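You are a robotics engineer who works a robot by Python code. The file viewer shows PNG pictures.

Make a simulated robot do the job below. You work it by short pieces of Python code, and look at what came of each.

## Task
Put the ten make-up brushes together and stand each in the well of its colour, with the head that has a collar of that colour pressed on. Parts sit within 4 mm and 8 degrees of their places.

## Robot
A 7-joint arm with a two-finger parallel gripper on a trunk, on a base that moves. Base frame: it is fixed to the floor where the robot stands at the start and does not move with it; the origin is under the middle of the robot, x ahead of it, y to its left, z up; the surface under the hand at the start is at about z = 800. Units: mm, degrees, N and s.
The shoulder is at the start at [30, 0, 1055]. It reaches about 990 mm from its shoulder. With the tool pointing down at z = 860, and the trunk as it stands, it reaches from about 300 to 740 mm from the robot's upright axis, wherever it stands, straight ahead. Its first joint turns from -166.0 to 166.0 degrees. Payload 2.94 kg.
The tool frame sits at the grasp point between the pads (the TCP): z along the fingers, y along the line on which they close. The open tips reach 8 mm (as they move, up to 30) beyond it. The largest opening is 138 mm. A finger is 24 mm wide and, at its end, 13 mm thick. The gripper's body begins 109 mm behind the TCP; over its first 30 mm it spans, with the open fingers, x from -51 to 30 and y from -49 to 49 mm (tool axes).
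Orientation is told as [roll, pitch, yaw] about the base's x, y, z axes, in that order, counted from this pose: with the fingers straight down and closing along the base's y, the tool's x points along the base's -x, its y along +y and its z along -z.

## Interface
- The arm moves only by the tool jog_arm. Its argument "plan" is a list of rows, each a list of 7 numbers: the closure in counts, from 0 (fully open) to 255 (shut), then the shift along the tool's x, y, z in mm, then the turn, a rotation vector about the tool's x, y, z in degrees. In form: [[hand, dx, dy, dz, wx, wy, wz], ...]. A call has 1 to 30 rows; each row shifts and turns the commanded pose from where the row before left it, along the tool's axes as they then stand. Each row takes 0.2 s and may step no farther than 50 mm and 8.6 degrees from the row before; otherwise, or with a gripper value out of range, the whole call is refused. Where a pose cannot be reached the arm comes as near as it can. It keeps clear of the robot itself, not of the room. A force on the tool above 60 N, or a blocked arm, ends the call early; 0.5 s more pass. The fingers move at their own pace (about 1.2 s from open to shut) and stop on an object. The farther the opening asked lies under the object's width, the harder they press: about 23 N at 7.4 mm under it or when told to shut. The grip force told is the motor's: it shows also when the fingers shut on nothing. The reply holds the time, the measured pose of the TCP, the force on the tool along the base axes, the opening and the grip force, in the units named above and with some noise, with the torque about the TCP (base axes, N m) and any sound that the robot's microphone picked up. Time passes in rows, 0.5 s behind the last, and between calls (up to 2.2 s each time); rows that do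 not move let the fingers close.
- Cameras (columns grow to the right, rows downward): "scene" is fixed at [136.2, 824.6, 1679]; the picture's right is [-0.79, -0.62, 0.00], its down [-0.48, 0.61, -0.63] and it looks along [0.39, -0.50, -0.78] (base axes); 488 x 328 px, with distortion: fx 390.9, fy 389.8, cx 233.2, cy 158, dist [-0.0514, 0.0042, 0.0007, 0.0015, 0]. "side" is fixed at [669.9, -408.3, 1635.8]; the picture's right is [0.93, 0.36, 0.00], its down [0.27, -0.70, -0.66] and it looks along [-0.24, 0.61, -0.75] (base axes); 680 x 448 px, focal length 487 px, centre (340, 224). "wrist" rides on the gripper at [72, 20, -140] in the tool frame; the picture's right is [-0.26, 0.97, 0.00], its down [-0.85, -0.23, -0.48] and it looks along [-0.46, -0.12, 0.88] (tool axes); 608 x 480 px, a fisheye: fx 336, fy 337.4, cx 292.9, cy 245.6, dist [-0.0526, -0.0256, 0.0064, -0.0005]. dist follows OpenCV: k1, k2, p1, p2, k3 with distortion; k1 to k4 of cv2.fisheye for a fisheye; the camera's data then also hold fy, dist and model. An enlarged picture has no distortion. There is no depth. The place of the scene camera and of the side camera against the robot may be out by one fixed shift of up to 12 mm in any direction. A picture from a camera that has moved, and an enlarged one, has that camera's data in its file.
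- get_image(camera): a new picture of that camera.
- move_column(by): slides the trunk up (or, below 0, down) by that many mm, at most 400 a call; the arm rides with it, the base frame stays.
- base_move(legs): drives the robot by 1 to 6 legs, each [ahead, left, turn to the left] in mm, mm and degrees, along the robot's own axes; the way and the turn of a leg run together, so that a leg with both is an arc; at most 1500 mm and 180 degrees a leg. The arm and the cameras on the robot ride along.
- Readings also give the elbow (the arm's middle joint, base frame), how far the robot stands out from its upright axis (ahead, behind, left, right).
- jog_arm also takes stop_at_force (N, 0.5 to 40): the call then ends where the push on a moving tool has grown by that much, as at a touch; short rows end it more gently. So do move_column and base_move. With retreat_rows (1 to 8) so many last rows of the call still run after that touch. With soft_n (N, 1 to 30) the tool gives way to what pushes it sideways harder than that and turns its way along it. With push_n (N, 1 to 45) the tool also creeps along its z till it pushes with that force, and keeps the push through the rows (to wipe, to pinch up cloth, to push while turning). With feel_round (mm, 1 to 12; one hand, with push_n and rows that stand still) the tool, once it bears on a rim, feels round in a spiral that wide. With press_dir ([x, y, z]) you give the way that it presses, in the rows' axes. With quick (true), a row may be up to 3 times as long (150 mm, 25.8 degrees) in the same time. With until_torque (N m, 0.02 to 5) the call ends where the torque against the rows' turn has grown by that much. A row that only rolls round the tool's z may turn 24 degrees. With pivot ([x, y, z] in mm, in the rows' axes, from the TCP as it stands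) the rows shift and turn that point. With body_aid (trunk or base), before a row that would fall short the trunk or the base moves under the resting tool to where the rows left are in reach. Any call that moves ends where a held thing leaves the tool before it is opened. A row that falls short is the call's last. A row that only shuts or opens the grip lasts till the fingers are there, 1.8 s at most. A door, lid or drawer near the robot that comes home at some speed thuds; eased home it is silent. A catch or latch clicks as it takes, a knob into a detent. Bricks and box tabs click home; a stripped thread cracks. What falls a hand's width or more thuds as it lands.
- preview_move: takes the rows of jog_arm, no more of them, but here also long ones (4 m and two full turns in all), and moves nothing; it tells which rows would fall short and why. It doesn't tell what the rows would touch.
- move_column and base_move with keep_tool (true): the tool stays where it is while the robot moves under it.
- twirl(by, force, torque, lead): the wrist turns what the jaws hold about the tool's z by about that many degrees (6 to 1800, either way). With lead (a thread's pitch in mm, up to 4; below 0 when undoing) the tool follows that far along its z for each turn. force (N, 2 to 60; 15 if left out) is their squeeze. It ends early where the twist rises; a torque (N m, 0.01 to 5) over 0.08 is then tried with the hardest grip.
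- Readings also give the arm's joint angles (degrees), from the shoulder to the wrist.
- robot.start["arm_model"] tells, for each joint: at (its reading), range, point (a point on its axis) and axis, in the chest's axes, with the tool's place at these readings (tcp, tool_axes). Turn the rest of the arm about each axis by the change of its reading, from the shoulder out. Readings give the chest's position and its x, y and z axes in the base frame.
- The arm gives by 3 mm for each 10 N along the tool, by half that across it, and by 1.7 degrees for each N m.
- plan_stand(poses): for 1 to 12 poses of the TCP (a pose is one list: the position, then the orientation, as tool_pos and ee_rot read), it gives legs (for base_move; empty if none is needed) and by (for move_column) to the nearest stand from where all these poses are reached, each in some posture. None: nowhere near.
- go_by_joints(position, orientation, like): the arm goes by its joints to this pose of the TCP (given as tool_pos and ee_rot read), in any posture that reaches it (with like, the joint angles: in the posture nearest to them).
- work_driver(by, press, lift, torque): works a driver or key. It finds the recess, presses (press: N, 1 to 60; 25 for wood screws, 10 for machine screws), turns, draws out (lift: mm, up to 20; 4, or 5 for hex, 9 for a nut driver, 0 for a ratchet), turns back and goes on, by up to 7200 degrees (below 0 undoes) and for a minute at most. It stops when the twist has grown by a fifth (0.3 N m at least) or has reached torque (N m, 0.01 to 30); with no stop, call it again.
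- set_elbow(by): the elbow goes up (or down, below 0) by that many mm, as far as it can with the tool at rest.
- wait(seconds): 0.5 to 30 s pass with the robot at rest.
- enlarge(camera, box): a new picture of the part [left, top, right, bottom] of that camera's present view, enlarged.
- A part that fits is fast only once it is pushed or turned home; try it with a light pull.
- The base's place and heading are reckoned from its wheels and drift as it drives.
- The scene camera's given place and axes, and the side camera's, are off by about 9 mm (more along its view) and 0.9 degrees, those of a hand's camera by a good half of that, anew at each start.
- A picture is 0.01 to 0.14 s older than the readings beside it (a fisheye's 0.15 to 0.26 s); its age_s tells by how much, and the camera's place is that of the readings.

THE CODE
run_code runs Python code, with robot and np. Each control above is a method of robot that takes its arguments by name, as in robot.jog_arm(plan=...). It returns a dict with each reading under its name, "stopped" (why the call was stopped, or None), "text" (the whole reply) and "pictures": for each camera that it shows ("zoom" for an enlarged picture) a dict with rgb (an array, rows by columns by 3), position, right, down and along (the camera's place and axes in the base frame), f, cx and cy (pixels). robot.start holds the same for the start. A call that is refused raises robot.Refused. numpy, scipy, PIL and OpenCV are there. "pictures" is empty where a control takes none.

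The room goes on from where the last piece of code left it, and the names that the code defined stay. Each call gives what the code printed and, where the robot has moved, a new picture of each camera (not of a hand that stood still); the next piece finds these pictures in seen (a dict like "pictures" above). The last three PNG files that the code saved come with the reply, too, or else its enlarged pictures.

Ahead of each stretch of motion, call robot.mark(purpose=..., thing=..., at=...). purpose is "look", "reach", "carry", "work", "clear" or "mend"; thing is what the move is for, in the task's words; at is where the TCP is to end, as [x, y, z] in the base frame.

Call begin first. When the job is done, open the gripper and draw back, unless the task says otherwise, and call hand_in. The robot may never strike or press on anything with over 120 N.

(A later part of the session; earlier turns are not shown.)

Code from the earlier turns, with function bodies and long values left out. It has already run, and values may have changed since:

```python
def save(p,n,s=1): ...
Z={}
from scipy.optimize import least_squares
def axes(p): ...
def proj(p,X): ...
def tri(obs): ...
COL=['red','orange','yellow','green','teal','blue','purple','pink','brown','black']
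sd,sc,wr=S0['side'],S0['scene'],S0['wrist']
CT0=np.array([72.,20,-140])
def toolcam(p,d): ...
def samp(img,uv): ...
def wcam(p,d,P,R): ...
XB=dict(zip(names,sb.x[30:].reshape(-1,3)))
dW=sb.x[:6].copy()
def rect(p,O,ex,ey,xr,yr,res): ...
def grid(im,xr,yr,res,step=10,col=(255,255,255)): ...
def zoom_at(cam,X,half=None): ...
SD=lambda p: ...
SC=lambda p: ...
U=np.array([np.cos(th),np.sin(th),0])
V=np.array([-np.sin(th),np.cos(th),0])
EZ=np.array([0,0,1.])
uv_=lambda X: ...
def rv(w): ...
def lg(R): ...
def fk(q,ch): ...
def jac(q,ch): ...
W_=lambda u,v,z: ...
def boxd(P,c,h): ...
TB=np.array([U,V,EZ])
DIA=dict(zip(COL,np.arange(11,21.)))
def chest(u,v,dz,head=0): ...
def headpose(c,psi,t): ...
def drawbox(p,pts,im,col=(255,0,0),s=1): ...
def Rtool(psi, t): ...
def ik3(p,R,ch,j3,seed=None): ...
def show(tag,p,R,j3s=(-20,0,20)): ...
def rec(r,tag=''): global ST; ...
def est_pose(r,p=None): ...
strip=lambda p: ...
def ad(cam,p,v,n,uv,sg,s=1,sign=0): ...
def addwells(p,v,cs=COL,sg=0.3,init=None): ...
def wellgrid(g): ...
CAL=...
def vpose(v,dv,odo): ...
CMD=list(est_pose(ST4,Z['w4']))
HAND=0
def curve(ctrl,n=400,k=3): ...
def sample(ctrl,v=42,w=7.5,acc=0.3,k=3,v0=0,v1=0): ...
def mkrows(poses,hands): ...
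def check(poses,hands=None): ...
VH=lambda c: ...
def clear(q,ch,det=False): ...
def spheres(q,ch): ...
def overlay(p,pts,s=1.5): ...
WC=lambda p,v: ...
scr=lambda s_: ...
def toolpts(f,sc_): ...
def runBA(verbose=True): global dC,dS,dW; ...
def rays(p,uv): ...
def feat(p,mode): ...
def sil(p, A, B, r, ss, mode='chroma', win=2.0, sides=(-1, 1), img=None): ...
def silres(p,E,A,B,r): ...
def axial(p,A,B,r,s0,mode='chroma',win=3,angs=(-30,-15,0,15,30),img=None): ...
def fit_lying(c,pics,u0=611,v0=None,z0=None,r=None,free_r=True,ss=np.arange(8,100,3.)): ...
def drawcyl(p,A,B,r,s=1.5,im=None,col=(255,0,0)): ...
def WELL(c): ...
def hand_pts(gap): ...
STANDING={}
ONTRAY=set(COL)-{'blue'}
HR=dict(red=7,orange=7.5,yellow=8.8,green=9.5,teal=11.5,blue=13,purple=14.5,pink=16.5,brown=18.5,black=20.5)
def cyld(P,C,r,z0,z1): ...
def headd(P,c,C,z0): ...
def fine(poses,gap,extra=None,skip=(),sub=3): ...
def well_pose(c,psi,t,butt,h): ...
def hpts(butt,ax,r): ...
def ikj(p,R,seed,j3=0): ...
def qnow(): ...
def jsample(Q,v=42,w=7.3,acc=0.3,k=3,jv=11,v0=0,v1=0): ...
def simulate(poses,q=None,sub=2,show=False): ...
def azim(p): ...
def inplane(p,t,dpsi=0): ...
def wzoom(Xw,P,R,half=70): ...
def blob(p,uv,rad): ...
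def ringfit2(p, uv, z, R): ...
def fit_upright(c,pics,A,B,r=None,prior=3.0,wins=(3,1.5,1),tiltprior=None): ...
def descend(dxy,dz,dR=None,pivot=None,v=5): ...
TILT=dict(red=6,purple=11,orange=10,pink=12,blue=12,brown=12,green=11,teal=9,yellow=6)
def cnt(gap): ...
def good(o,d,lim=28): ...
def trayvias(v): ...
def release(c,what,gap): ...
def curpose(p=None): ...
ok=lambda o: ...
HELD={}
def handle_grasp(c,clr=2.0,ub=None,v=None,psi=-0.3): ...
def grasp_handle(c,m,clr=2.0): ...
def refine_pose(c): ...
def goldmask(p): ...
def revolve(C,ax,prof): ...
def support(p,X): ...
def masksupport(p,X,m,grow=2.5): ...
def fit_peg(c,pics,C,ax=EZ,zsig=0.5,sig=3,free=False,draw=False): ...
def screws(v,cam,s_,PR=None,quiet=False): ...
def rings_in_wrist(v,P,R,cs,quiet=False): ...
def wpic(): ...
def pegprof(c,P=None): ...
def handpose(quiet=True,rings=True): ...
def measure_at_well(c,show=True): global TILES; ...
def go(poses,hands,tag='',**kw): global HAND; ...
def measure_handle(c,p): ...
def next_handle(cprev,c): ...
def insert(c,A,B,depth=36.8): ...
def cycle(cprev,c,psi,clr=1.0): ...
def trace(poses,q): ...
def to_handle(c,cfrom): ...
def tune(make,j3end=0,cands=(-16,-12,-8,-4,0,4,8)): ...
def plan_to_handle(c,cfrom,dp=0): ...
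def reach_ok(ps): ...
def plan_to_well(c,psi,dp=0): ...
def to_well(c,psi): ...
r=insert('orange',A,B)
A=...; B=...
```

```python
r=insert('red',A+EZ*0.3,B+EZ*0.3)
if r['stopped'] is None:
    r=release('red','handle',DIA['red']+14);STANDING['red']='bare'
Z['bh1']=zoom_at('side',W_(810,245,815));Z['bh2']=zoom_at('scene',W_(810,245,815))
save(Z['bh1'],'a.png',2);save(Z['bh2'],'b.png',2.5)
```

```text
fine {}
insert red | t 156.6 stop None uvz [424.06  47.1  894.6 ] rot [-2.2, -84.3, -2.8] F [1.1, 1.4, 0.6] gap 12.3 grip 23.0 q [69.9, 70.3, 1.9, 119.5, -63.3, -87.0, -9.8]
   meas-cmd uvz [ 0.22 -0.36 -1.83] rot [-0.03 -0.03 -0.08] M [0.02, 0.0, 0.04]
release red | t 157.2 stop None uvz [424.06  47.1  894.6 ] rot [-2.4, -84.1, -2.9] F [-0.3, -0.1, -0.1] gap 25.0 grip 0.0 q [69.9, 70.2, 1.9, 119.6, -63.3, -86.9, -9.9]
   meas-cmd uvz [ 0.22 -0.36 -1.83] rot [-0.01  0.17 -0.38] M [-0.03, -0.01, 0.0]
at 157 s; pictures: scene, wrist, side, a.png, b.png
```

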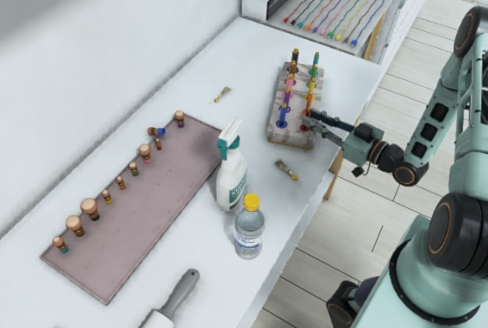

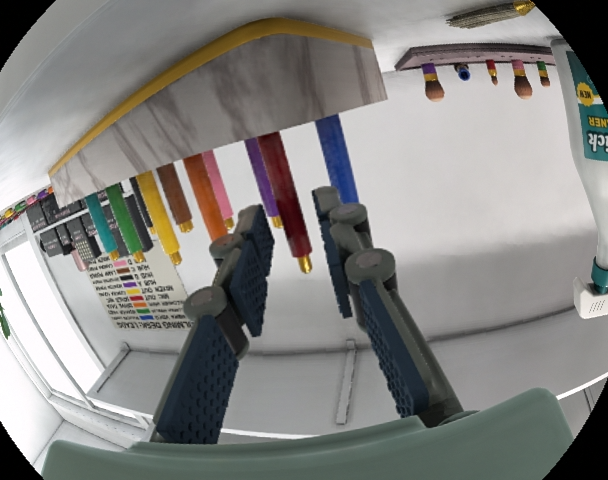

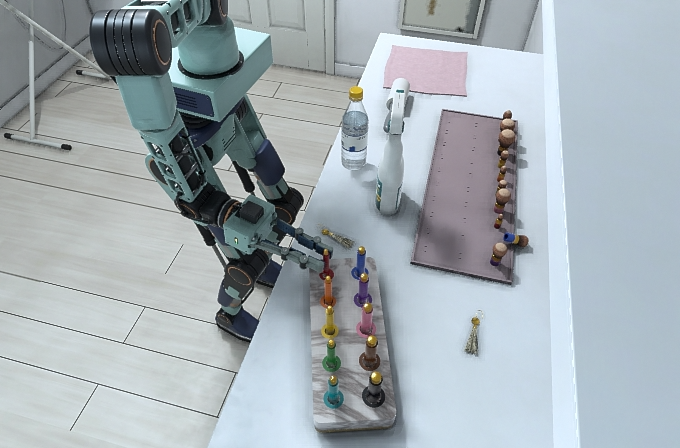

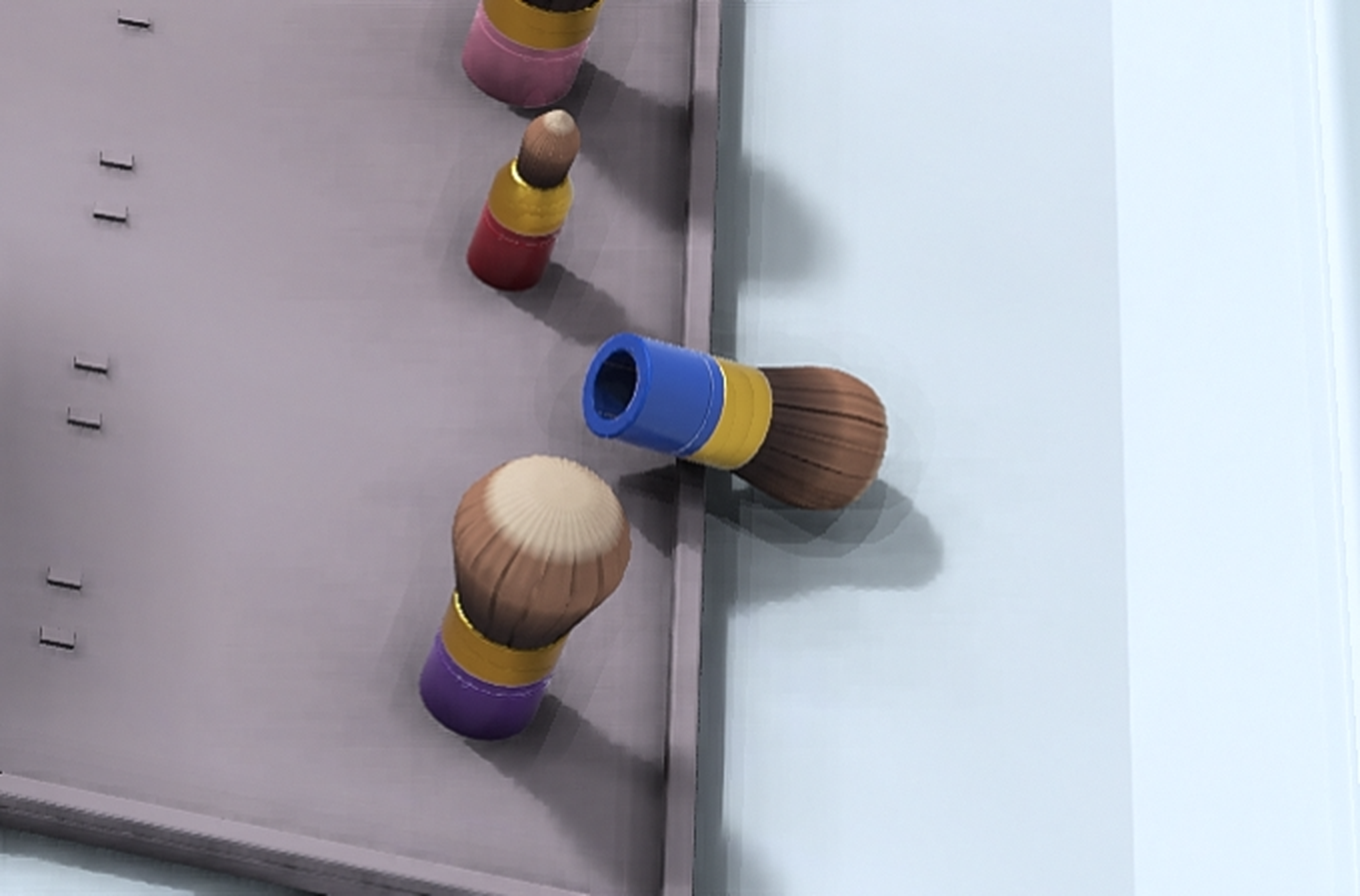

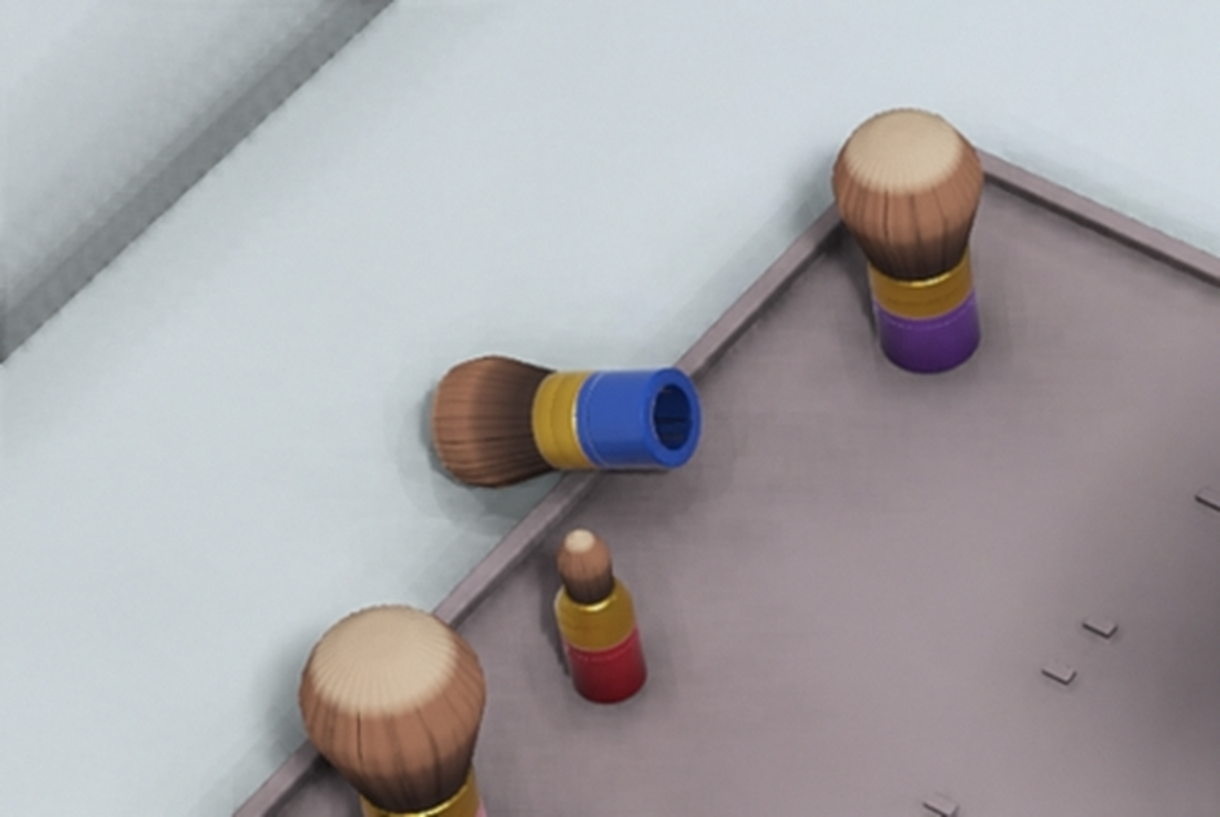

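```python
p1=SD(Z['bh1']);p2=SC(Z['bh2'])
Sock,e=tri([(p1,(np.array([615.5,385])+.5)/2-.5),(p2,(np.array([672,417])+.5)/2.5-.5)]);print(uv_(Sock),e)
Tf,e=tri([(p1,(np.array([822,437])+.5)/2-.5),(p2,(np.array([492,421])+.5)/2.5-.5)]);print(uv_(Tf),e)
def fit_free(pics,A,B,r,ss,wins=(2.5,1.2,.8)):
    a=(B-A)/np.linalg.norm(B-A);e1=np.cross(a,EZ);e1/=np.linalg.norm(e1);e2=np.cross(a,e1);x=np.r_[0,0,0,0,r]
    AB=lambda y:(A+e1*y[0]+e2*y[1],B+e1*y[2]+e2*y[3]);imgs=[feat(p,'chroma') for p in pics]
    for win in wins:
        Es=[sil(p,*AB(x),x[4],ss,win=win,img=im) for p,im in zip(pics,imgs)]
        s=least_squares(lambda y:np.concatenate([silres(p,E,*AB(y),y[4]) for p,E in zip(pics,Es) if len(E)]+[y[:4]*0.03]),x,loss='cauchy',f_scale=.15);x=s.x
    return AB(x),x[4],np.median(abs(s.fun))
a=(Tf-Sock)/np.linalg.norm(Tf-Sock)
(A,B),r,e=fit_free([p1,p2],Sock,Sock+a*27,9.5,np.arange(2,26,1.));a=(B-A)/np.linalg.norm(B-A);print(uv_(A),uv_(a),'yaw',np.degrees(np.arctan2(a@V,a@U)),'pitch',np.degrees(np.arcsin(a[2])),r,e)
print('collar end',axial(p1,A,B,r,17,win=4),'ferrule end',axial(p1,A,B,r,27.5,win=3),axial(p2,A,B,r,17,win=4),axial(p2,A,B,r,27.5,win=3))
BLUE=(A.copy(),a.copy())
n=np.cross(a,A-p2['position']);n/=np.linalg.norm(n);n1=np.cross(a,A-p1['position']);n1/=np.linalg.norm(n1)
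save(np.vstack([grid(rect(p1,A,a,n1,(-12,62),(-20,20),12),(-12,62),(-20,20),12,5),grid(rect(p2,A,a,n,(-12,62),(-20,20),12),(-12,62),(-20,20),12,5)]),'a.png')
# tuft profiles from the level wrist view
P,R=handpose(rings=False);tiles=[]
for c in['purple','red','pink','green']:
    Bc=np.r_[XB['t_'+c][:2],806];p=wcam(wzoom(Bc+EZ*30,P,R,50),dW,P,R);d=Bc-p['position'];ex=np.array([d[1],-d[0],0]);ex/=np.linalg.norm(ex)
    tiles.append(grid(rect(p,Bc,ex,EZ,(-22,22),(-8,70),7),(-22,22),(-8,70),7,5))
save(np.hstack(tiles),'b.png')
```

```text
[794.21 247.64 826.45] [0.1, 0.1]
[833.93 257.36 812.08] [0.5, 0.5]
[794.05 248.09 826.29] [ 0.91  0.22 -0.34] yaw 13.525486121643132 pitch -20.024752516537767 9.251332595367895 0.11608320904656377
collar end (np.float64(16.320881508947654), np.float64(0.10117192167826988)) ferrule end (np.float64(27.25372873270545), np.float64(0.5466445515322744)) (np.float64(15.533209738564901), np.float64(0.22651763086166746)) (np.float64(25.709153392391702), np.float64(0.6785434595850506))
  hand: obs 8 cost 7.3 pose-cmd [-0.84  0.74 -1.66] [-0.07  0.07 -0.02]
at 157 s; pictures: a.png, b.png
```

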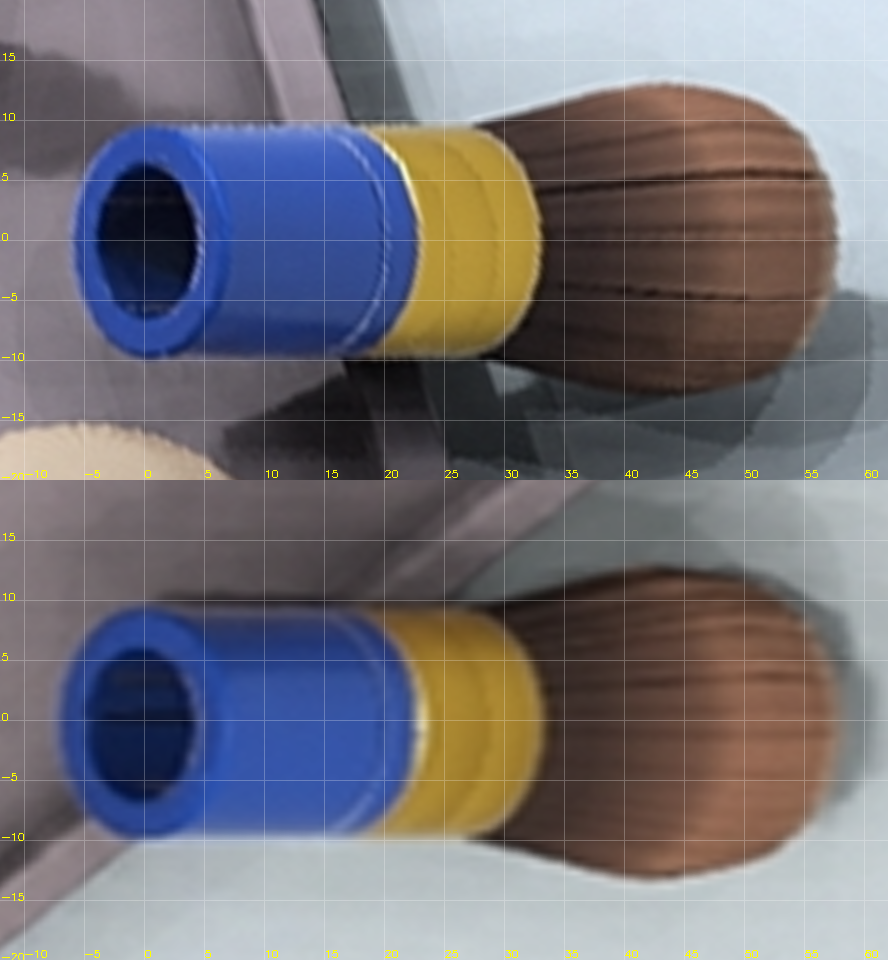

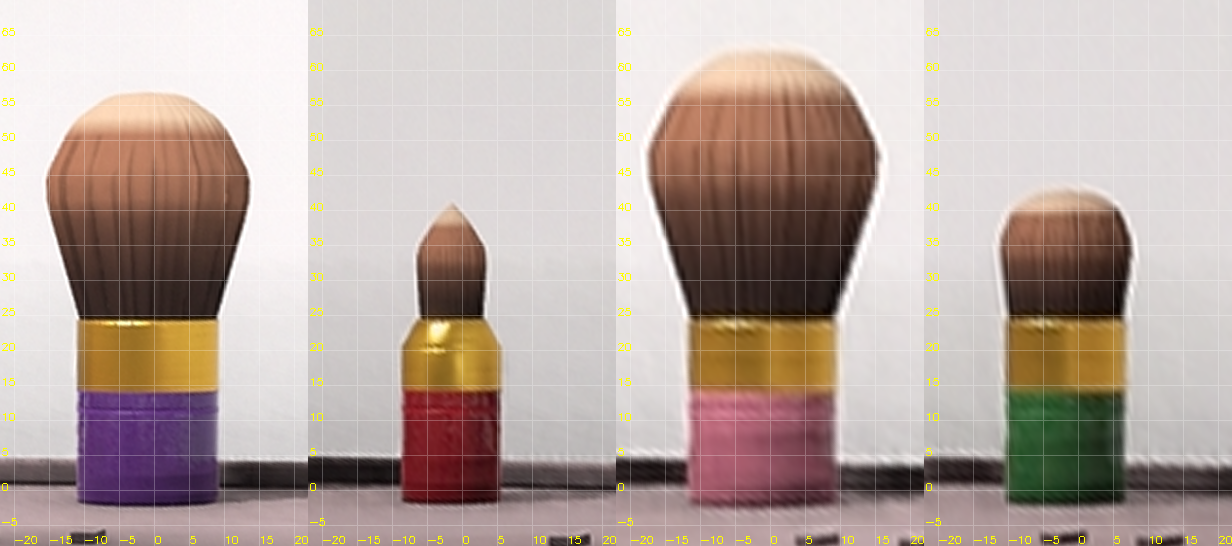

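```python
SEAT=67.4;FZ=804.6;TIP=28.8;PW=11.6
RC={c:DIA[c]/2+1.65 for c in COL}
HT=dict(black=33,brown=35,teal=48,green=55,pink=38,yellow=52,purple=42,orange=60,blue=20,red=68)
HPSI=dict(black=7,brown=11,teal=16,green=-14,pink=-38,yellow=2,purple=16,orange=0,red=-5)
HPOS={c:np.r_[XB['t_'+c][:2],FZ] for c in COL}
HH=dict(red=42.5,orange=45,yellow=49.5,green=45,teal=62.5,blue=53.5,purple=58,pink=64,brown=67,black=70)
def headd(P,c,C,z0):
    h=HH[c];zw=26+(h-26)*0.58;zs=np.linspace(26,zw,6);d=[cyld(P,C,RC[c],z0,z0+26),cyld(P,C,HR[c],z0+zw,z0+h)]
    for a,b in zip(zs,zs[1:]): d.append(cyld(P,C,RC[c]-.6+(HR[c]-RC[c]+.6)*((a+b)/2-26)/(zw-26),z0+a,z0+b))
    return min(d)
def hand_pts(gap):
    P=[]
    A=axes(toolcam(wr,dW));cc=CT0+dW[:3]-22*A[2]
    P+=[cc+A.T@np.array([x,y,z]) for x in(-12,12) for y in(-12,12) for z in(-12,12)]
    P+=[[x,y,z] for x in(-30,30) for y in(-48,0,48) for z in(-172,-140,-112)]
    for s in(-1,1):
        for x in(-PW,0,PW):
            for z in(TIP,22,15,8,0):P+=[[x,s*gap/2,z],[x,s*(gap/2+13),z]]
            for z in(-9,-20,-30,-49,-70,-90):P+=[[x*1.12,s*gap/2,z],[x*1.12,s*(gap/2+23),z]]
    return np.array(P,float)
def fine(poses,gap,extra=None,skip=(),sub=3,start=None):
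    H=hand_pts(gap);H=H if extra is None else np.vstack([H,extra]);g=CAL['g'];a=np.array([np.cos(g[3]),np.sin(g[3]),0]);Bm=np.array([a,[-a[1],a[0],0],EZ]);bc=g[:3]+a*2*g[4]+Bm[1]*g[5]/2
    pp=[tuple(CMD) if start is None else start]+list(poses);P=[]
    for (p1,R1),(p2,R2) in zip(pp,pp[1:]):
        for t in np.arange(1,sub+1)/sub: P.append(p1*(1-t)+p2*t+H@(rv(t*lg(R2@R1.T))@R1).T)
    P=np.vstack(P)-EZ*1.3;d={};T=P@TB.T
    d['block']=boxd((P-bc)@Bm.T,np.array([0,0,-30]),np.array([166,68,30])).min()
    d['table']=boxd(T,np.array([640,400,700]),np.array([300,760,100])).min()
    d['tray']=boxd(T,np.array([710,423,800]),np.array([106,280,4.6])).min()
    d['rim']=min(boxd(T,np.array([u,423,800]),np.array([2.5,280,10.5])).min() for u in(606,813.5))
    for c in ONTRAY:
        if c not in skip:d['h_'+c]=headd(P,c,HPOS[c],FZ)
    for c,st in STANDING.items():
        if c in skip:continue
        d['w_'+c]=min(cyld(P,WELL(c),DIA[c]/2+1.5,800,912),cyld(P,WELL(c),DIA[c]/2-1,800,924),headd(P,c,WELL(c),911.7) if st=='done' else 999)
    o={k:round(float(v),1) for k,v in d.items() if v<22};print('  fine',o);return d
OFF=W_(-1.0,0.2,-1.3)   # true pose minus commanded pose, typical
def head_grasp(c,C=None,e=4.5,clr=1.0):
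    t=np.radians(HT[c]);R=Rtool(HPSI[c],HT[c]);h=clr+e*np.sin(t)+PW*np.cos(t);C=HPOS[c] if C is None else C
    return C+EZ*h-(TIP-e)*R[:,2],R
def inplane(p,t,dpsi=0): return ikj(p,Rtool(azim(p)+dpsi,t),[-azim(p)-7,55,0,80,0,t-45,0])
def headvias(c,dp=0):
    v=uv_(HPOS[c])[1];Q=[inplane(W_(690,70,1030),42,dp)]
    if v>330: Q+=[inplane(W_(790,255,1010),64,dp/2)]
    if v>480 or c=='pink': Q+=[inplane(W_(805,420,1000),64,dp/2 if c!='pink' else -12)]
    return Q
def plan_to_head(c,dp=0,back=48):
    pg,Rg=head_grasp(c);pre=pg-OFF-40*Rg[:,2];qa=qnow();p0,R0_=CMD;t0=np.degrees(np.arcsin(-R0_[2,2]))
    dpsi=HPSI[c]-azim(pg);qp=ikj(pre,Rg,[-azim(pg),65,0,90,dpsi*-1.2,-35,dpsi*.8] if HT[c]<50 else [-azim(pg),65,0,85,0,10,0])
    if t0<15: Q=[qa,ikj(p0+EZ*80-R0_[:,2]*8,R0_,qa,qa[2]),inplane(p0*[1,1,0]+EZ*1040+U*20,20,14+dp/2)]
    else:
        p1=p0-R0_[:,2]*back;Q=[qa,ikj(p0-R0_[:,2]*back*.7,R0_,qa,qa[2]),ikj(p0-R0_[:,2]*(back*1.3)+EZ*20,R0_,qa,qa[2])]
        Q+=[inplane(p1*[1,1,0]+EZ*1050+V*50+U*25,t0,14+dp/2)]
    Q+=headvias(c,dp)+[ikj(pre+EZ*60-Rg[:,2]*5+U*12,Rtool(HPSI[c],HT[c]+8),qp),qp]
    return jsample(Q,v=46,w=7.8,jv=12)
ps=tune(lambda dp:plan_to_head('black',dp),cands=(-8,-4,0,4,8));o=simulate(ps,show=True);d=fine(ps,25);print(reach_ok(ps))
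pg,Rg=head_grasp('black');fine([(pg-OFF,Rg)],33.5,start=ps[-1],sub=8)
```

```text
tuned 0 rows 26
    [423.  46. 907.] [ 70.  68.   2. 121. -64. -87.  -9.]
    [424.  44. 930.] [ 70.  64.   2. 123. -63. -85.  -8.]
    [431.  39. 966.] [ 68.  55.   3. 129. -58. -80.  -5.]
    [450.  30. 992.] [ 64.  45.   4. 133. -48. -71.  -3.]
    [ 474.   19. 1004.] [ 59.  39.   6. 133. -37. -60.  -2.]
    [ 509.    9. 1009.] [ 52.  36.   8. 129. -26. -48.  -2.]
    [ 552.    7. 1012.] [ 46.  35.   8. 122. -18. -36.  -3.]
    [ 597.   16. 1013.] [ 40.  36.   7. 115. -11. -26.  -4.]
    [ 639.   34. 1014.] [ 33.  37.   6. 108.  -5. -17.  -5.]
    [ 677.   59. 1015.] [ 27.  38.   3. 102.  -1.  -8.  -6.]
    [ 710.   91. 1014.] [20. 40.  0. 95.  2.  1. -5.]
    [ 738.  127. 1013.] [16. 42. -1. 89.  3.  9. -4.]
    [ 760.  167. 1012.] [12. 44. -2. 84.  2. 17. -2.]
    [ 777.  210. 1010.] [ 8. 46. -2. 79.  2. 23. -2.]
    [ 789.  254. 1008.] [ 5. 47. -1. 75.  1. 28. -1.]
    [ 798.  299. 1006.] [ 2. 48. -1. 73.  1. 31. -1.]
    [ 803.  344. 1000.] [-1. 49. -0. 73.  0. 31. -0.]
    [805. 388. 988.] [-4. 49.  1. 76. -0. 27.  0.]
    [803. 431. 972.] [-7. 49.  1. 80. -0. 20.  1.]
    [795. 471. 953.] [-10.  49.   1.  86.  -1.  10.   2.]
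    [781. 504. 932.] [-14.  49.  -0.  93.  -0.  -2.   3.]
    [765. 525. 913.] [-19.  50.  -3.  99.   1. -14.   4.]
    [749. 538. 894.] [-22.  53.  -5. 104.   4. -26.   4.]
    [736. 543. 875.] [-24.  56.  -5. 107.   5. -35.   3.]
    [729. 545. 861.] [-24.  58.  -5. 108.   6. -42.   3.]
    [726. 545. 854.] [-25.  60.  -5. 108.   6. -44.   4.]
  sim {'spray': 67, 'water': 20, 'wall': 101, 'shelf': 44} err 0.0 end [-25.  60.  -5. 108.   6. -44.   4.] j3 -5.0 8.0
  fine {'h_yellow': 14.5, 'h_brown': 17.7, 'h_black': -6.5, 'w_red': 2.7}
True
  fine {'table': 5.6, 'tray': 1.0, 'h_yellow': 8.9, 'h_brown': 11.0, 'h_black': 3.2}
at 157 s; pictures: scene, wrist, side
```

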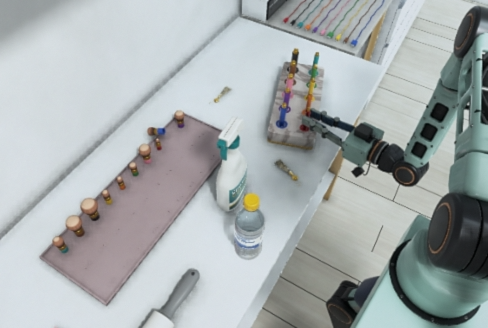

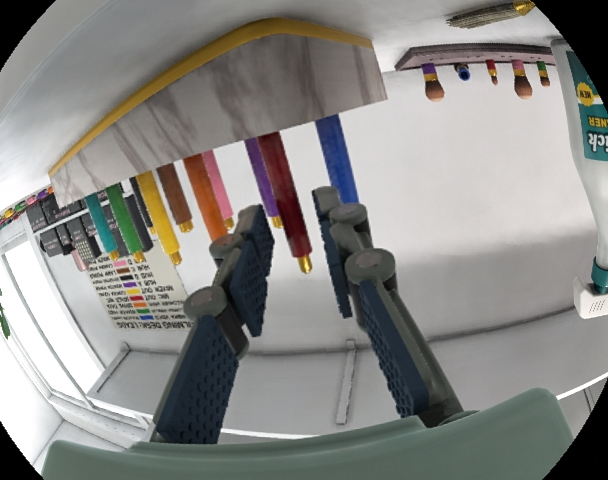

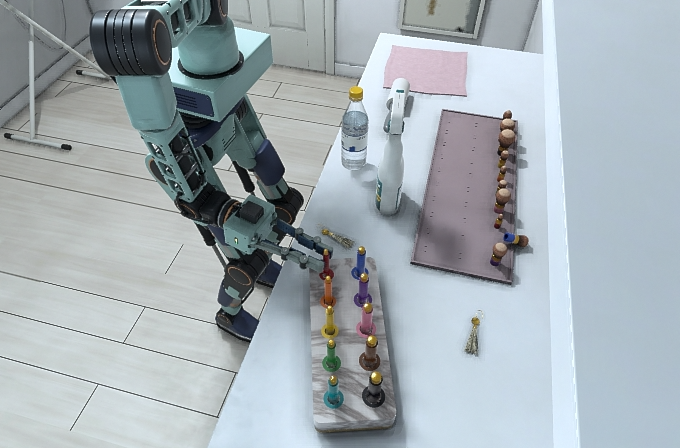

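```python
HPSI.update(black=-2,brown=5,teal=14)
BACK=34
def hgap(c): return 2*RC[c]+10.5
def headvias(c,dp=0):
    v=uv_(HPOS[c])[1];Q=[inplane(W_(690,70,1030),42,dp)]
    if v>330: Q+=[inplane(W_(785,255,1010),64,dp/2)]
    if v>480 or c=='pink': Q+=[inplane(W_(780,440,995),66,dp/2 if c!='pink' else -12)]
    return Q
def hseed(c,pg):
    dpsi=HPSI[c]-azim(pg);return [-azim(pg),65,0,90,dpsi*-1.2,-35,dpsi*.8] if HT[c]<50 else [-azim(pg),65,0,85,0,10,0]
def plan_to_head(c,dp=0,back=48,j3=0):
    pg,Rg=head_grasp(c);pre=pg-OFF-BACK*Rg[:,2];qa=qnow();p0,R0_=CMD;t0=np.degrees(np.arcsin(-R0_[2,2]))
    qp=ikj(pre,Rg,hseed(c,pg),j3);h=Rg[:,2]*[1,1,0];h/=np.linalg.norm(h)
    if t0<15: Q=[qa,ikj(p0+EZ*80-R0_[:,2]*8,R0_,qa,qa[2]),inplane(p0*[1,1,0]+EZ*1040+U*20,20,14+dp/2)]
    else:
        p1=p0-R0_[:,2]*back;Q=[qa,ikj(p0-R0_[:,2]*back*.7,R0_,qa,qa[2]),ikj(p0-R0_[:,2]*(back*1.3)+EZ*20,R0_,qa,qa[2])]
        Q+=[inplane(p1*[1,1,0]+EZ*1050+V*50+U*25,t0,14+dp/2)]
    Q+=headvias(c,dp)+[ikj(pre+EZ*65-h*14,Rtool(HPSI[c],min(75,HT[c]+13)),qp,j3),qp]
    return jsample(Q,v=46,w=7.8,jv=12)
def check_to_head(c,ps,show=False):
    o=simulate(ps,show=show);d1=fine(ps[:7],ST['finger_gap']);d2=fine(ps[7:],hgap(c),start=ps[6])
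    pg,Rg=head_grasp(c);d3=fine([(pg-OFF,Rg)],hgap(c),start=ps[-1],sub=8);o2=simulate([(pg-OFF,Rg)],q=o[2][-1])
    return o[0]>28 and o2[0]>28 and o[1]<0.5 and abs(o[2][:,2]).max()<28 and len(ps)<=30 and min(d1.values())>2 and min(d2.values())>5 and min(v for k,v in d3.items() if k!='tray')>2.5 and reach_ok(ps)
ps=tune(lambda dp:plan_to_head('black',dp),cands=(-8,-4,0,4,8));print(check_to_head('black',ps))
```

```text
tuned -4 rows 28
  sim {'spray': 60, 'water': 56, 'wall': 115, 'shelf': 50} err 0.0 end [-31.  61.  -6. 105.  24. -42.  -1.] j3 -11.0 7.0
  fine {'w_red': 2.6}
  fine {'tray': 19.5, 'h_yellow': 16.4, 'h_brown': 8.8, 'h_black': -1.4}
  fine {'table': 5.6, 'tray': 1.0, 'h_yellow': 12.5, 'h_brown': 5.0, 'h_black': 3.4}
  sim {'spray': 118, 'water': 61, 'wall': 141, 'shelf': 233} err 0.0 end [-30.  66.  -7.  97.  24. -39.  -1.] j3 -7.0 -7.0
False
at 157 s; pictures: none, as the robot has not moved
```

```python
HPSI.update(black=1)
def plan_to_head(c,dp=0,back=48,j3=0):
    pg,Rg=head_grasp(c);pre=pg-OFF-BACK*Rg[:,2];qa=qnow();p0,R0_=CMD;t0=np.degrees(np.arcsin(-R0_[2,2]))
    qp=ikj(pre,Rg,hseed(c,pg),j3);h=Rg[:,2]*[1,1,0];h/=np.linalg.norm(h)
    if t0<15: Q=[qa,ikj(p0+EZ*80-R0_[:,2]*8,R0_,qa,qa[2]),inplane(p0*[1,1,0]+EZ*1040+U*20,20,14+dp/2)]
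    else:
        p1=p0-R0_[:,2]*back;Q=[qa,ikj(p0-R0_[:,2]*back*.7,R0_,qa,qa[2]),ikj(p0-R0_[:,2]*(back*1.3)+EZ*20,R0_,qa,qa[2])]
        Q+=[inplane(p1*[1,1,0]+EZ*1050+V*50+U*25,t0,14+dp/2)]
    Q+=headvias(c,dp)+[ikj(pre+EZ*90-h*12,Rtool(HPSI[c],min(75,HT[c]+17)),qp,j3),ikj(pre+EZ*22-h*16,Rtool(HPSI[c],HT[c]+3),qp,j3),qp]
    return jsample(Q,v=47,w=8,jv=13)
def to_head(c,cands=(-8,-4,0,4,8),j3=0):
    ps=tune(lambda dp:plan_to_head(c,dp,j3=j3),j3end=j3,cands=cands);assert check_to_head(c,ps),'path'
    robot.mark(purpose='reach',thing=c+' head',at=head_grasp(c)[0].round().tolist())
    n=len(ps);return go(ps,[HAND]*7+[cnt(hgap(c))]*(n-7),'pre head '+c)
to_head('black')
P,R=handpose(rings=False)
Z['a']=wzoom(HPOS['black']+EZ*25,P,R,80);save(Z['a'],'a.png',1.5)
```

```text
tuned -4 rows 28
  sim {'spray': 60, 'water': 44, 'wall': 116, 'shelf': 49} err 0.0 end [-28.  61.  -5. 106.  18. -43.   0.] j3 -11.0 7.0
  fine {'w_red': 2.6}
  fine {'tray': 19.5, 'h_yellow': 18.0, 'h_brown': 12.9, 'h_black': 3.5}
  fine {'table': 5.6, 'tray': 1.0, 'h_yellow': 12.5, 'h_brown': 7.0, 'h_black': 3.4}
  sim {'spray': 105, 'water': 50, 'wall': 141, 'shelf': 231} err 0.0 end [-27.  65.  -5.  98.  18. -40.  -0.] j3 -5.0 -5.0
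Traceback (most recent call last):
  File "code66", line 16, in <module>
    to_head('black')
    ~~~~~~~^^^^^^^^^
  File "code66", line 13, in to_head
    ps=tune(lambda dp:plan_to_head(c,dp,j3=j3),j3end=j3,cands=cands);assert check_to_head(c,ps),'path'
                                                                            ~~~~~~~~~~~~~^^^^^^
AssertionError: path
at 157 s; pictures: none, as the robot has not moved
```

```python
BACK=39
def hgap(c): return 2*RC[c]+(12 if HR[c]>14 else 11)
def check_to_head(c,ps,show=False):
    o=simulate(ps,show=show);d1=fine(ps[:7],ST['finger_gap']);d2=fine(ps[7:],hgap(c),start=ps[6])
    pg,Rg=head_grasp(c);d3=fine([(pg-OFF,Rg)],hgap(c),start=ps[-1],sub=8);o2=simulate([(pg-OFF,Rg)],q=o[2][-1])
    return o[0]>28 and o2[0]>28 and o[1]<0.5 and abs(o[2][:,2]).max()<28 and len(ps)<=30 and min(d1.values())>2 and min(d2.values())>4.5 and min(v for k,v in d3.items() if k!='tray')>2.5 and reach_ok(ps)
to_head('black')
P,R=handpose(rings=False)
Z['a']=wzoom(HPOS['black']+EZ*25,P,R,80);save(Z['a'],'a.png',1.5)
```

```text
tuned -4 rows 28
  sim {'spray': 60, 'water': 42, 'wall': 116, 'shelf': 49} err 0.0 end [-28.  60.  -5. 107.  18. -43.   0.] j3 -11.0 7.0
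  fine {'w_red': 2.6}
  fine {'h_yellow': 20.4, 'h_brown': 14.0, 'h_black': 8.2}
  fine {'table': 5.6, 'tray': 1.0, 'h_yellow': 11.8, 'h_brown': 6.7, 'h_black': 4.1}
  sim {'spray': 105, 'water': 49, 'wall': 141, 'shelf': 231} err 0.0 end [-27.  65.  -5.  98.  18. -40.  -0.] j3 -5.0 -5.0
pre head black | t 163.2 stop None uvz [728.21 550.2  853.4 ] rot [0.3, -57.3, 7.6] F [0.4, -0.4, -0.1] gap 36.1 grip 0.0 q [-29.2, 60.6, -6.1, 106.3, 18.2, -42.9, 1.3]
   meas-cmd uvz [ 1.36 -0.84 -0.16] rot [ 0.17 -0.3  -0.24] M [-0.02, -0.01, -0.01]
  hand: obs 8 cost 4.2 pose-cmd [ 2.08  0.36 -2.59] [ 0.21 -0.24 -0.57]
at 163 s; pictures: scene, wrist, side, a.png
```

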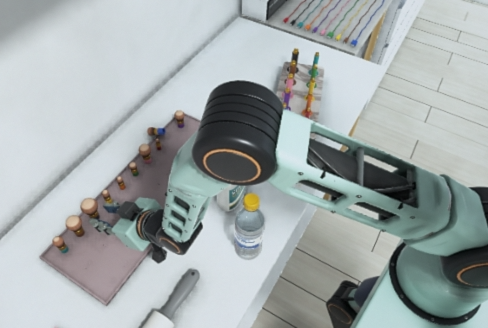

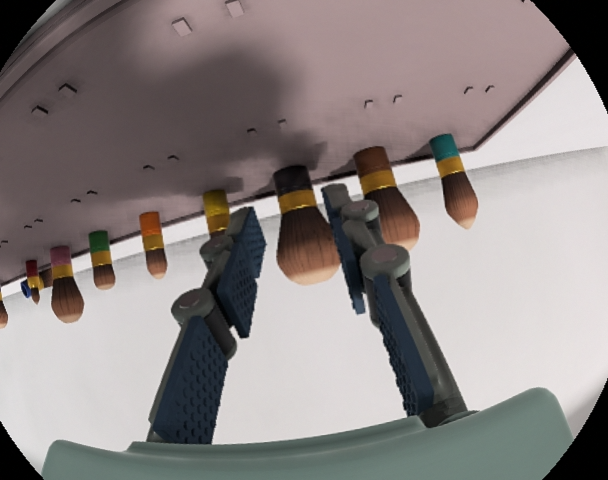

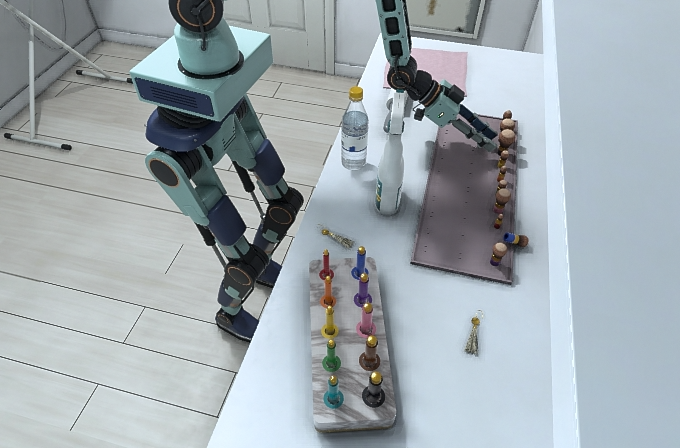

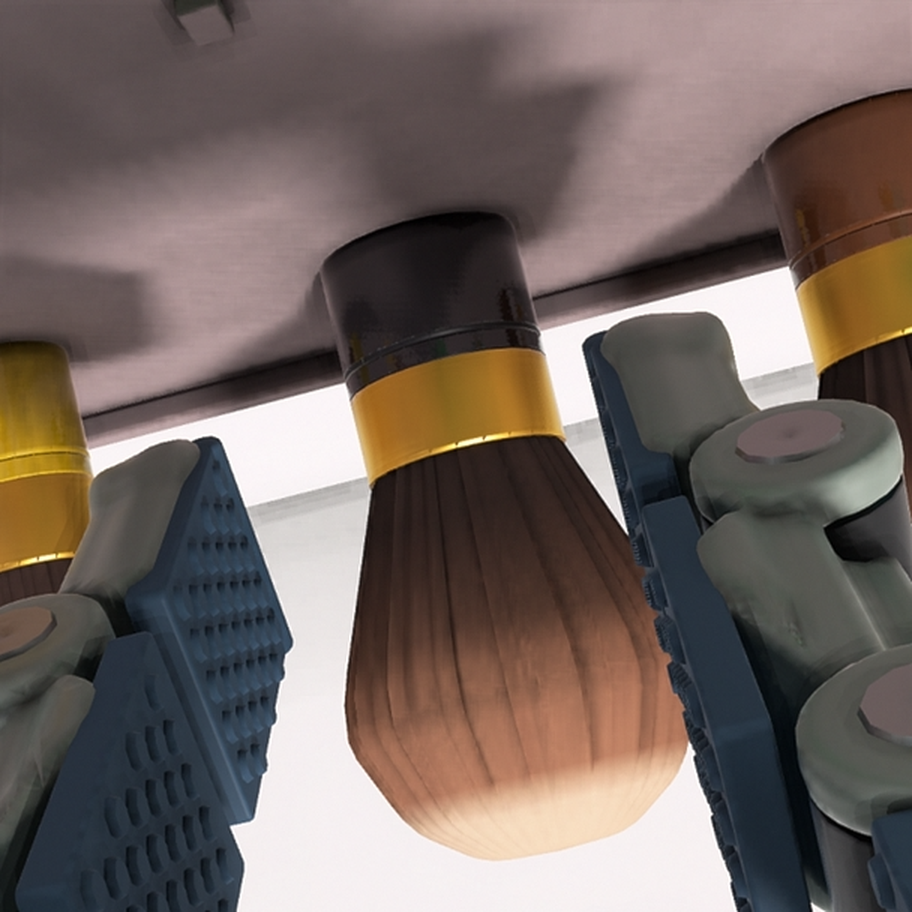

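```python
def edgepts(p,C,ax,r,s0,mode,win,angs,img):
    w=p['position']-(C+ax*s0);w-=ax*(w@ax);w/=np.linalg.norm(w);n=np.cross(ax,w);o=[]
    for an in np.radians(angs):
        os_=np.arange(-win,win,0.05);e=w*np.cos(an)+n*np.sin(an);uv=proj(p,C+ax*s0+r*e+np.outer(os_,ax))
        g=np.linalg.norm(np.gradient(samp(img,uv),axis=0),axis=1);i=np.argmax(g);ww_=np.clip(g-0.6*g[i],0,None)*(abs(os_-os_[i])<0.6)
        o.append(proj(p,C+ax*(s0+ww_@os_/max(ww_.sum(),1e-9))+r*e)[0])
    return np.array(o)
def edgeres(p,uv,C,ax,r,s0):
    d=rays(p,uv);o=p['position']-C;dp=d-np.outer(d@ax,ax);op=o-ax*(o@ax)
    a=(dp*dp).sum(1);b=dp@op;c=op@op-r*r;t=(-b-np.sqrt(np.maximum(b*b-a*c,0)))/a
    return (o+d*t[:,None])@ax-s0
def fit_head(c,cam,C0,sig=(1.,2.,2.),hdir=None,ss=None,edges=(16,26),tilt=False,extra=None,draw=True,ax0=EZ):
    # sig: prior along the approach direction, across it, and in height
    hdir=U if hdir is None else hdir;Bm=np.array([hdir,np.cross(EZ,hdir),EZ]);r0=RC[c];img=feat(cam,'lum')
    ss=np.arange(2,25 if c!='red' else 20,1.) if ss is None else ss
    x=np.r_[C0,0,0,r0];x0=x.copy()
    AXf=lambda y:(lambda a:a/np.linalg.norm(a))(ax0+Bm[0]*y[3]/57.3+Bm[1]*y[4]/57.3)
    eds=[(s,(-35,-20,-7,7,20,35)) for s in edges if not(c=='red' and s==26)]
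    for win in(3,1.5,0.8):
        ax=AXf(x);E=sil(cam,x[:3],x[:3]+ax*26,x[5],ss,win=win,img=img);EP=[edgepts(cam,x[:3],ax,x[5],s,'lum',min(win,1.6) if win<3 else 2.5,an,img) for s,an in eds]
        def f(y):
            a=AXf(y);o=[silres(cam,E,y[:3],y[:3]+a*26,y[5])]+[edgeres(cam,e,y[:3],a,y[5],s) for e,(s,_) in zip(EP,eds)]
            o+=[Bm@(y[:3]-C0)/np.array(sig)*0.2,y[3:5]*(0.15 if tilt else 10),[(y[5]-r0)*1.5]]
            if extra is not None:o.append(extra(y[:3],a))
            return np.concatenate(o)
        x=least_squares(f,x,loss='soft_l1',f_scale=0.12).x
    ax=AXf(x);rs=[round(float(np.median(abs(silres(cam,E,x[:3],x[:3]+ax*26,x[5])))),2)]+[np.median(edgeres(cam,e,x[:3],ax,x[5],s)).round(2) for e,(s,_) in zip(EP,eds)]
    print('  head',c,'shift',Bm@(x[:3]-C0),'tilt',x[3:5],'r',x[5].round(2),'res',rs)
    if draw: save(drawcyl(cam,x[:3]+ax*16,x[:3]+ax*26,x[5],1,drawcyl(cam,x[:3],x[:3]+ax*16,x[5],1)),'b.png')
    return x[:3],ax,rs[0]<0.2 and max(abs(a) for a in rs[1:])<0.5
def hdir_of(R): h=R[:,2]*[1,1,0];return h/np.linalg.norm(h)
C,ax,ok=fit_head('black',wcam(Z['a'],dW,P,R),HPOS['black'],hdir=hdir_of(R));print(uv_(C),ok)
for c in('brown','teal','yellow'):
    fit_head(c,wcam(wzoom(HPOS[c]+EZ*15,P,R,50),dW,P,R),HPOS[c],hdir=hdir_of(R),draw=False)
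```

```text
head black shift [ 0.35  1.63 -1.73] tilt [-0. -0.] r 11.39 res [0.05, np.float64(0.01), np.float64(-0.03)]
[779.27 553.8  802.87] True
  head brown shift [ 0.42  0.45 -1.41] tilt [-0. -0.] r 10.9 res [0.06, np.float64(0.04), np.float64(-0.04)]
  head teal shift [ 0.7  -1.36 -1.35] tilt [ 0. -0.] r 8.99 res [0.04, np.float64(0.04), np.float64(-0.03)]
  head yellow shift [ 0.58  0.47 -2.25] tilt [-0. -0.] r 8.05 res [0.02, np.float64(0.05), np.float64(-0.04)]
at 163 s; pictures: b.png
```

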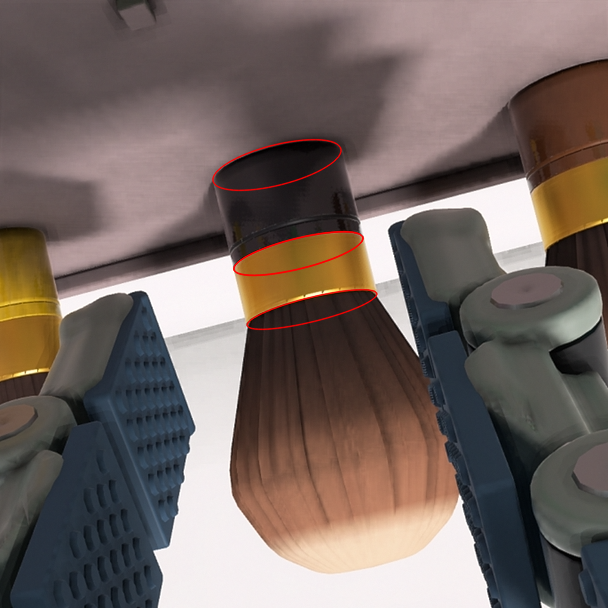

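```python
RC={c:DIA[c]/2+1.45 for c in COL}
def grasp_head(c,C,P,R,e=5.0,clr=1.0):
    pg,Rg=head_grasp(c,C,e,clr);dR=R@CMD[1].T
    Rc=rv(-0.5*lg(dR))@Rg;pc=CMD[0]+(pg-P);Rt=rv(0.5*lg(dR))@Rg
    ps=sample([tuple(CMD),(pc-Rg[:,2]*20,Rc),(pc,Rc)],v=22,w=5,acc=0.3)
    r=go(ps+[ps[-1]]*2,[HAND]*(len(ps)+1)+[255],'grasp head '+c)
    HELD.update(c=c,ax=Rt.T@EZ,base=Rt.T@(C-pg));ONTRAY.discard(c)
    return r
r=grasp_head('black',C,P,R)
P,R=handpose(rings=False)
Z['a']=wzoom(HPOS['black']+EZ*25,P,R,80);save(Z['a'],'a.png',1.5)
C2,ax2,ok=fit_head('black',wcam(Z['a'],dW,P,R),P+R@HELD['base'],hdir=hdir_of(R),ss=np.arange(1,5,.5),tilt=True)
save(zoom_at('side',HPOS['black']+EZ*30),'c.png',1.5)
```

```text
grasp head black | t 165.3 stop None uvz [758.69 552.25 831.7 ] rot [0.3, -57.0, 8.2] F [0.2, 0.1, 0.1] gap 23.6 grip 23.2 q [-28.0, 65.2, -6.2, 98.5, 17.3, -39.7, 0.8]
   meas-cmd uvz [ 1.47 -0.84 -0.17] rot [ 0.27 -0.12  0.07] M [0.01, 0.02, -0.02]
  hand: obs 8 cost 2.7 pose-cmd [ 1.76  0.03 -1.72] [ 0.21 -0.16 -0.16]
  head black shift [ 0.27 -0.12  0.75] tilt [ 0.08 -0.13] r 11.21 res [0.05, np.float64(-0.0), np.float64(-0.0)]
at 165 s; pictures: scene, wrist, side, a.png, b.png, c.png
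```

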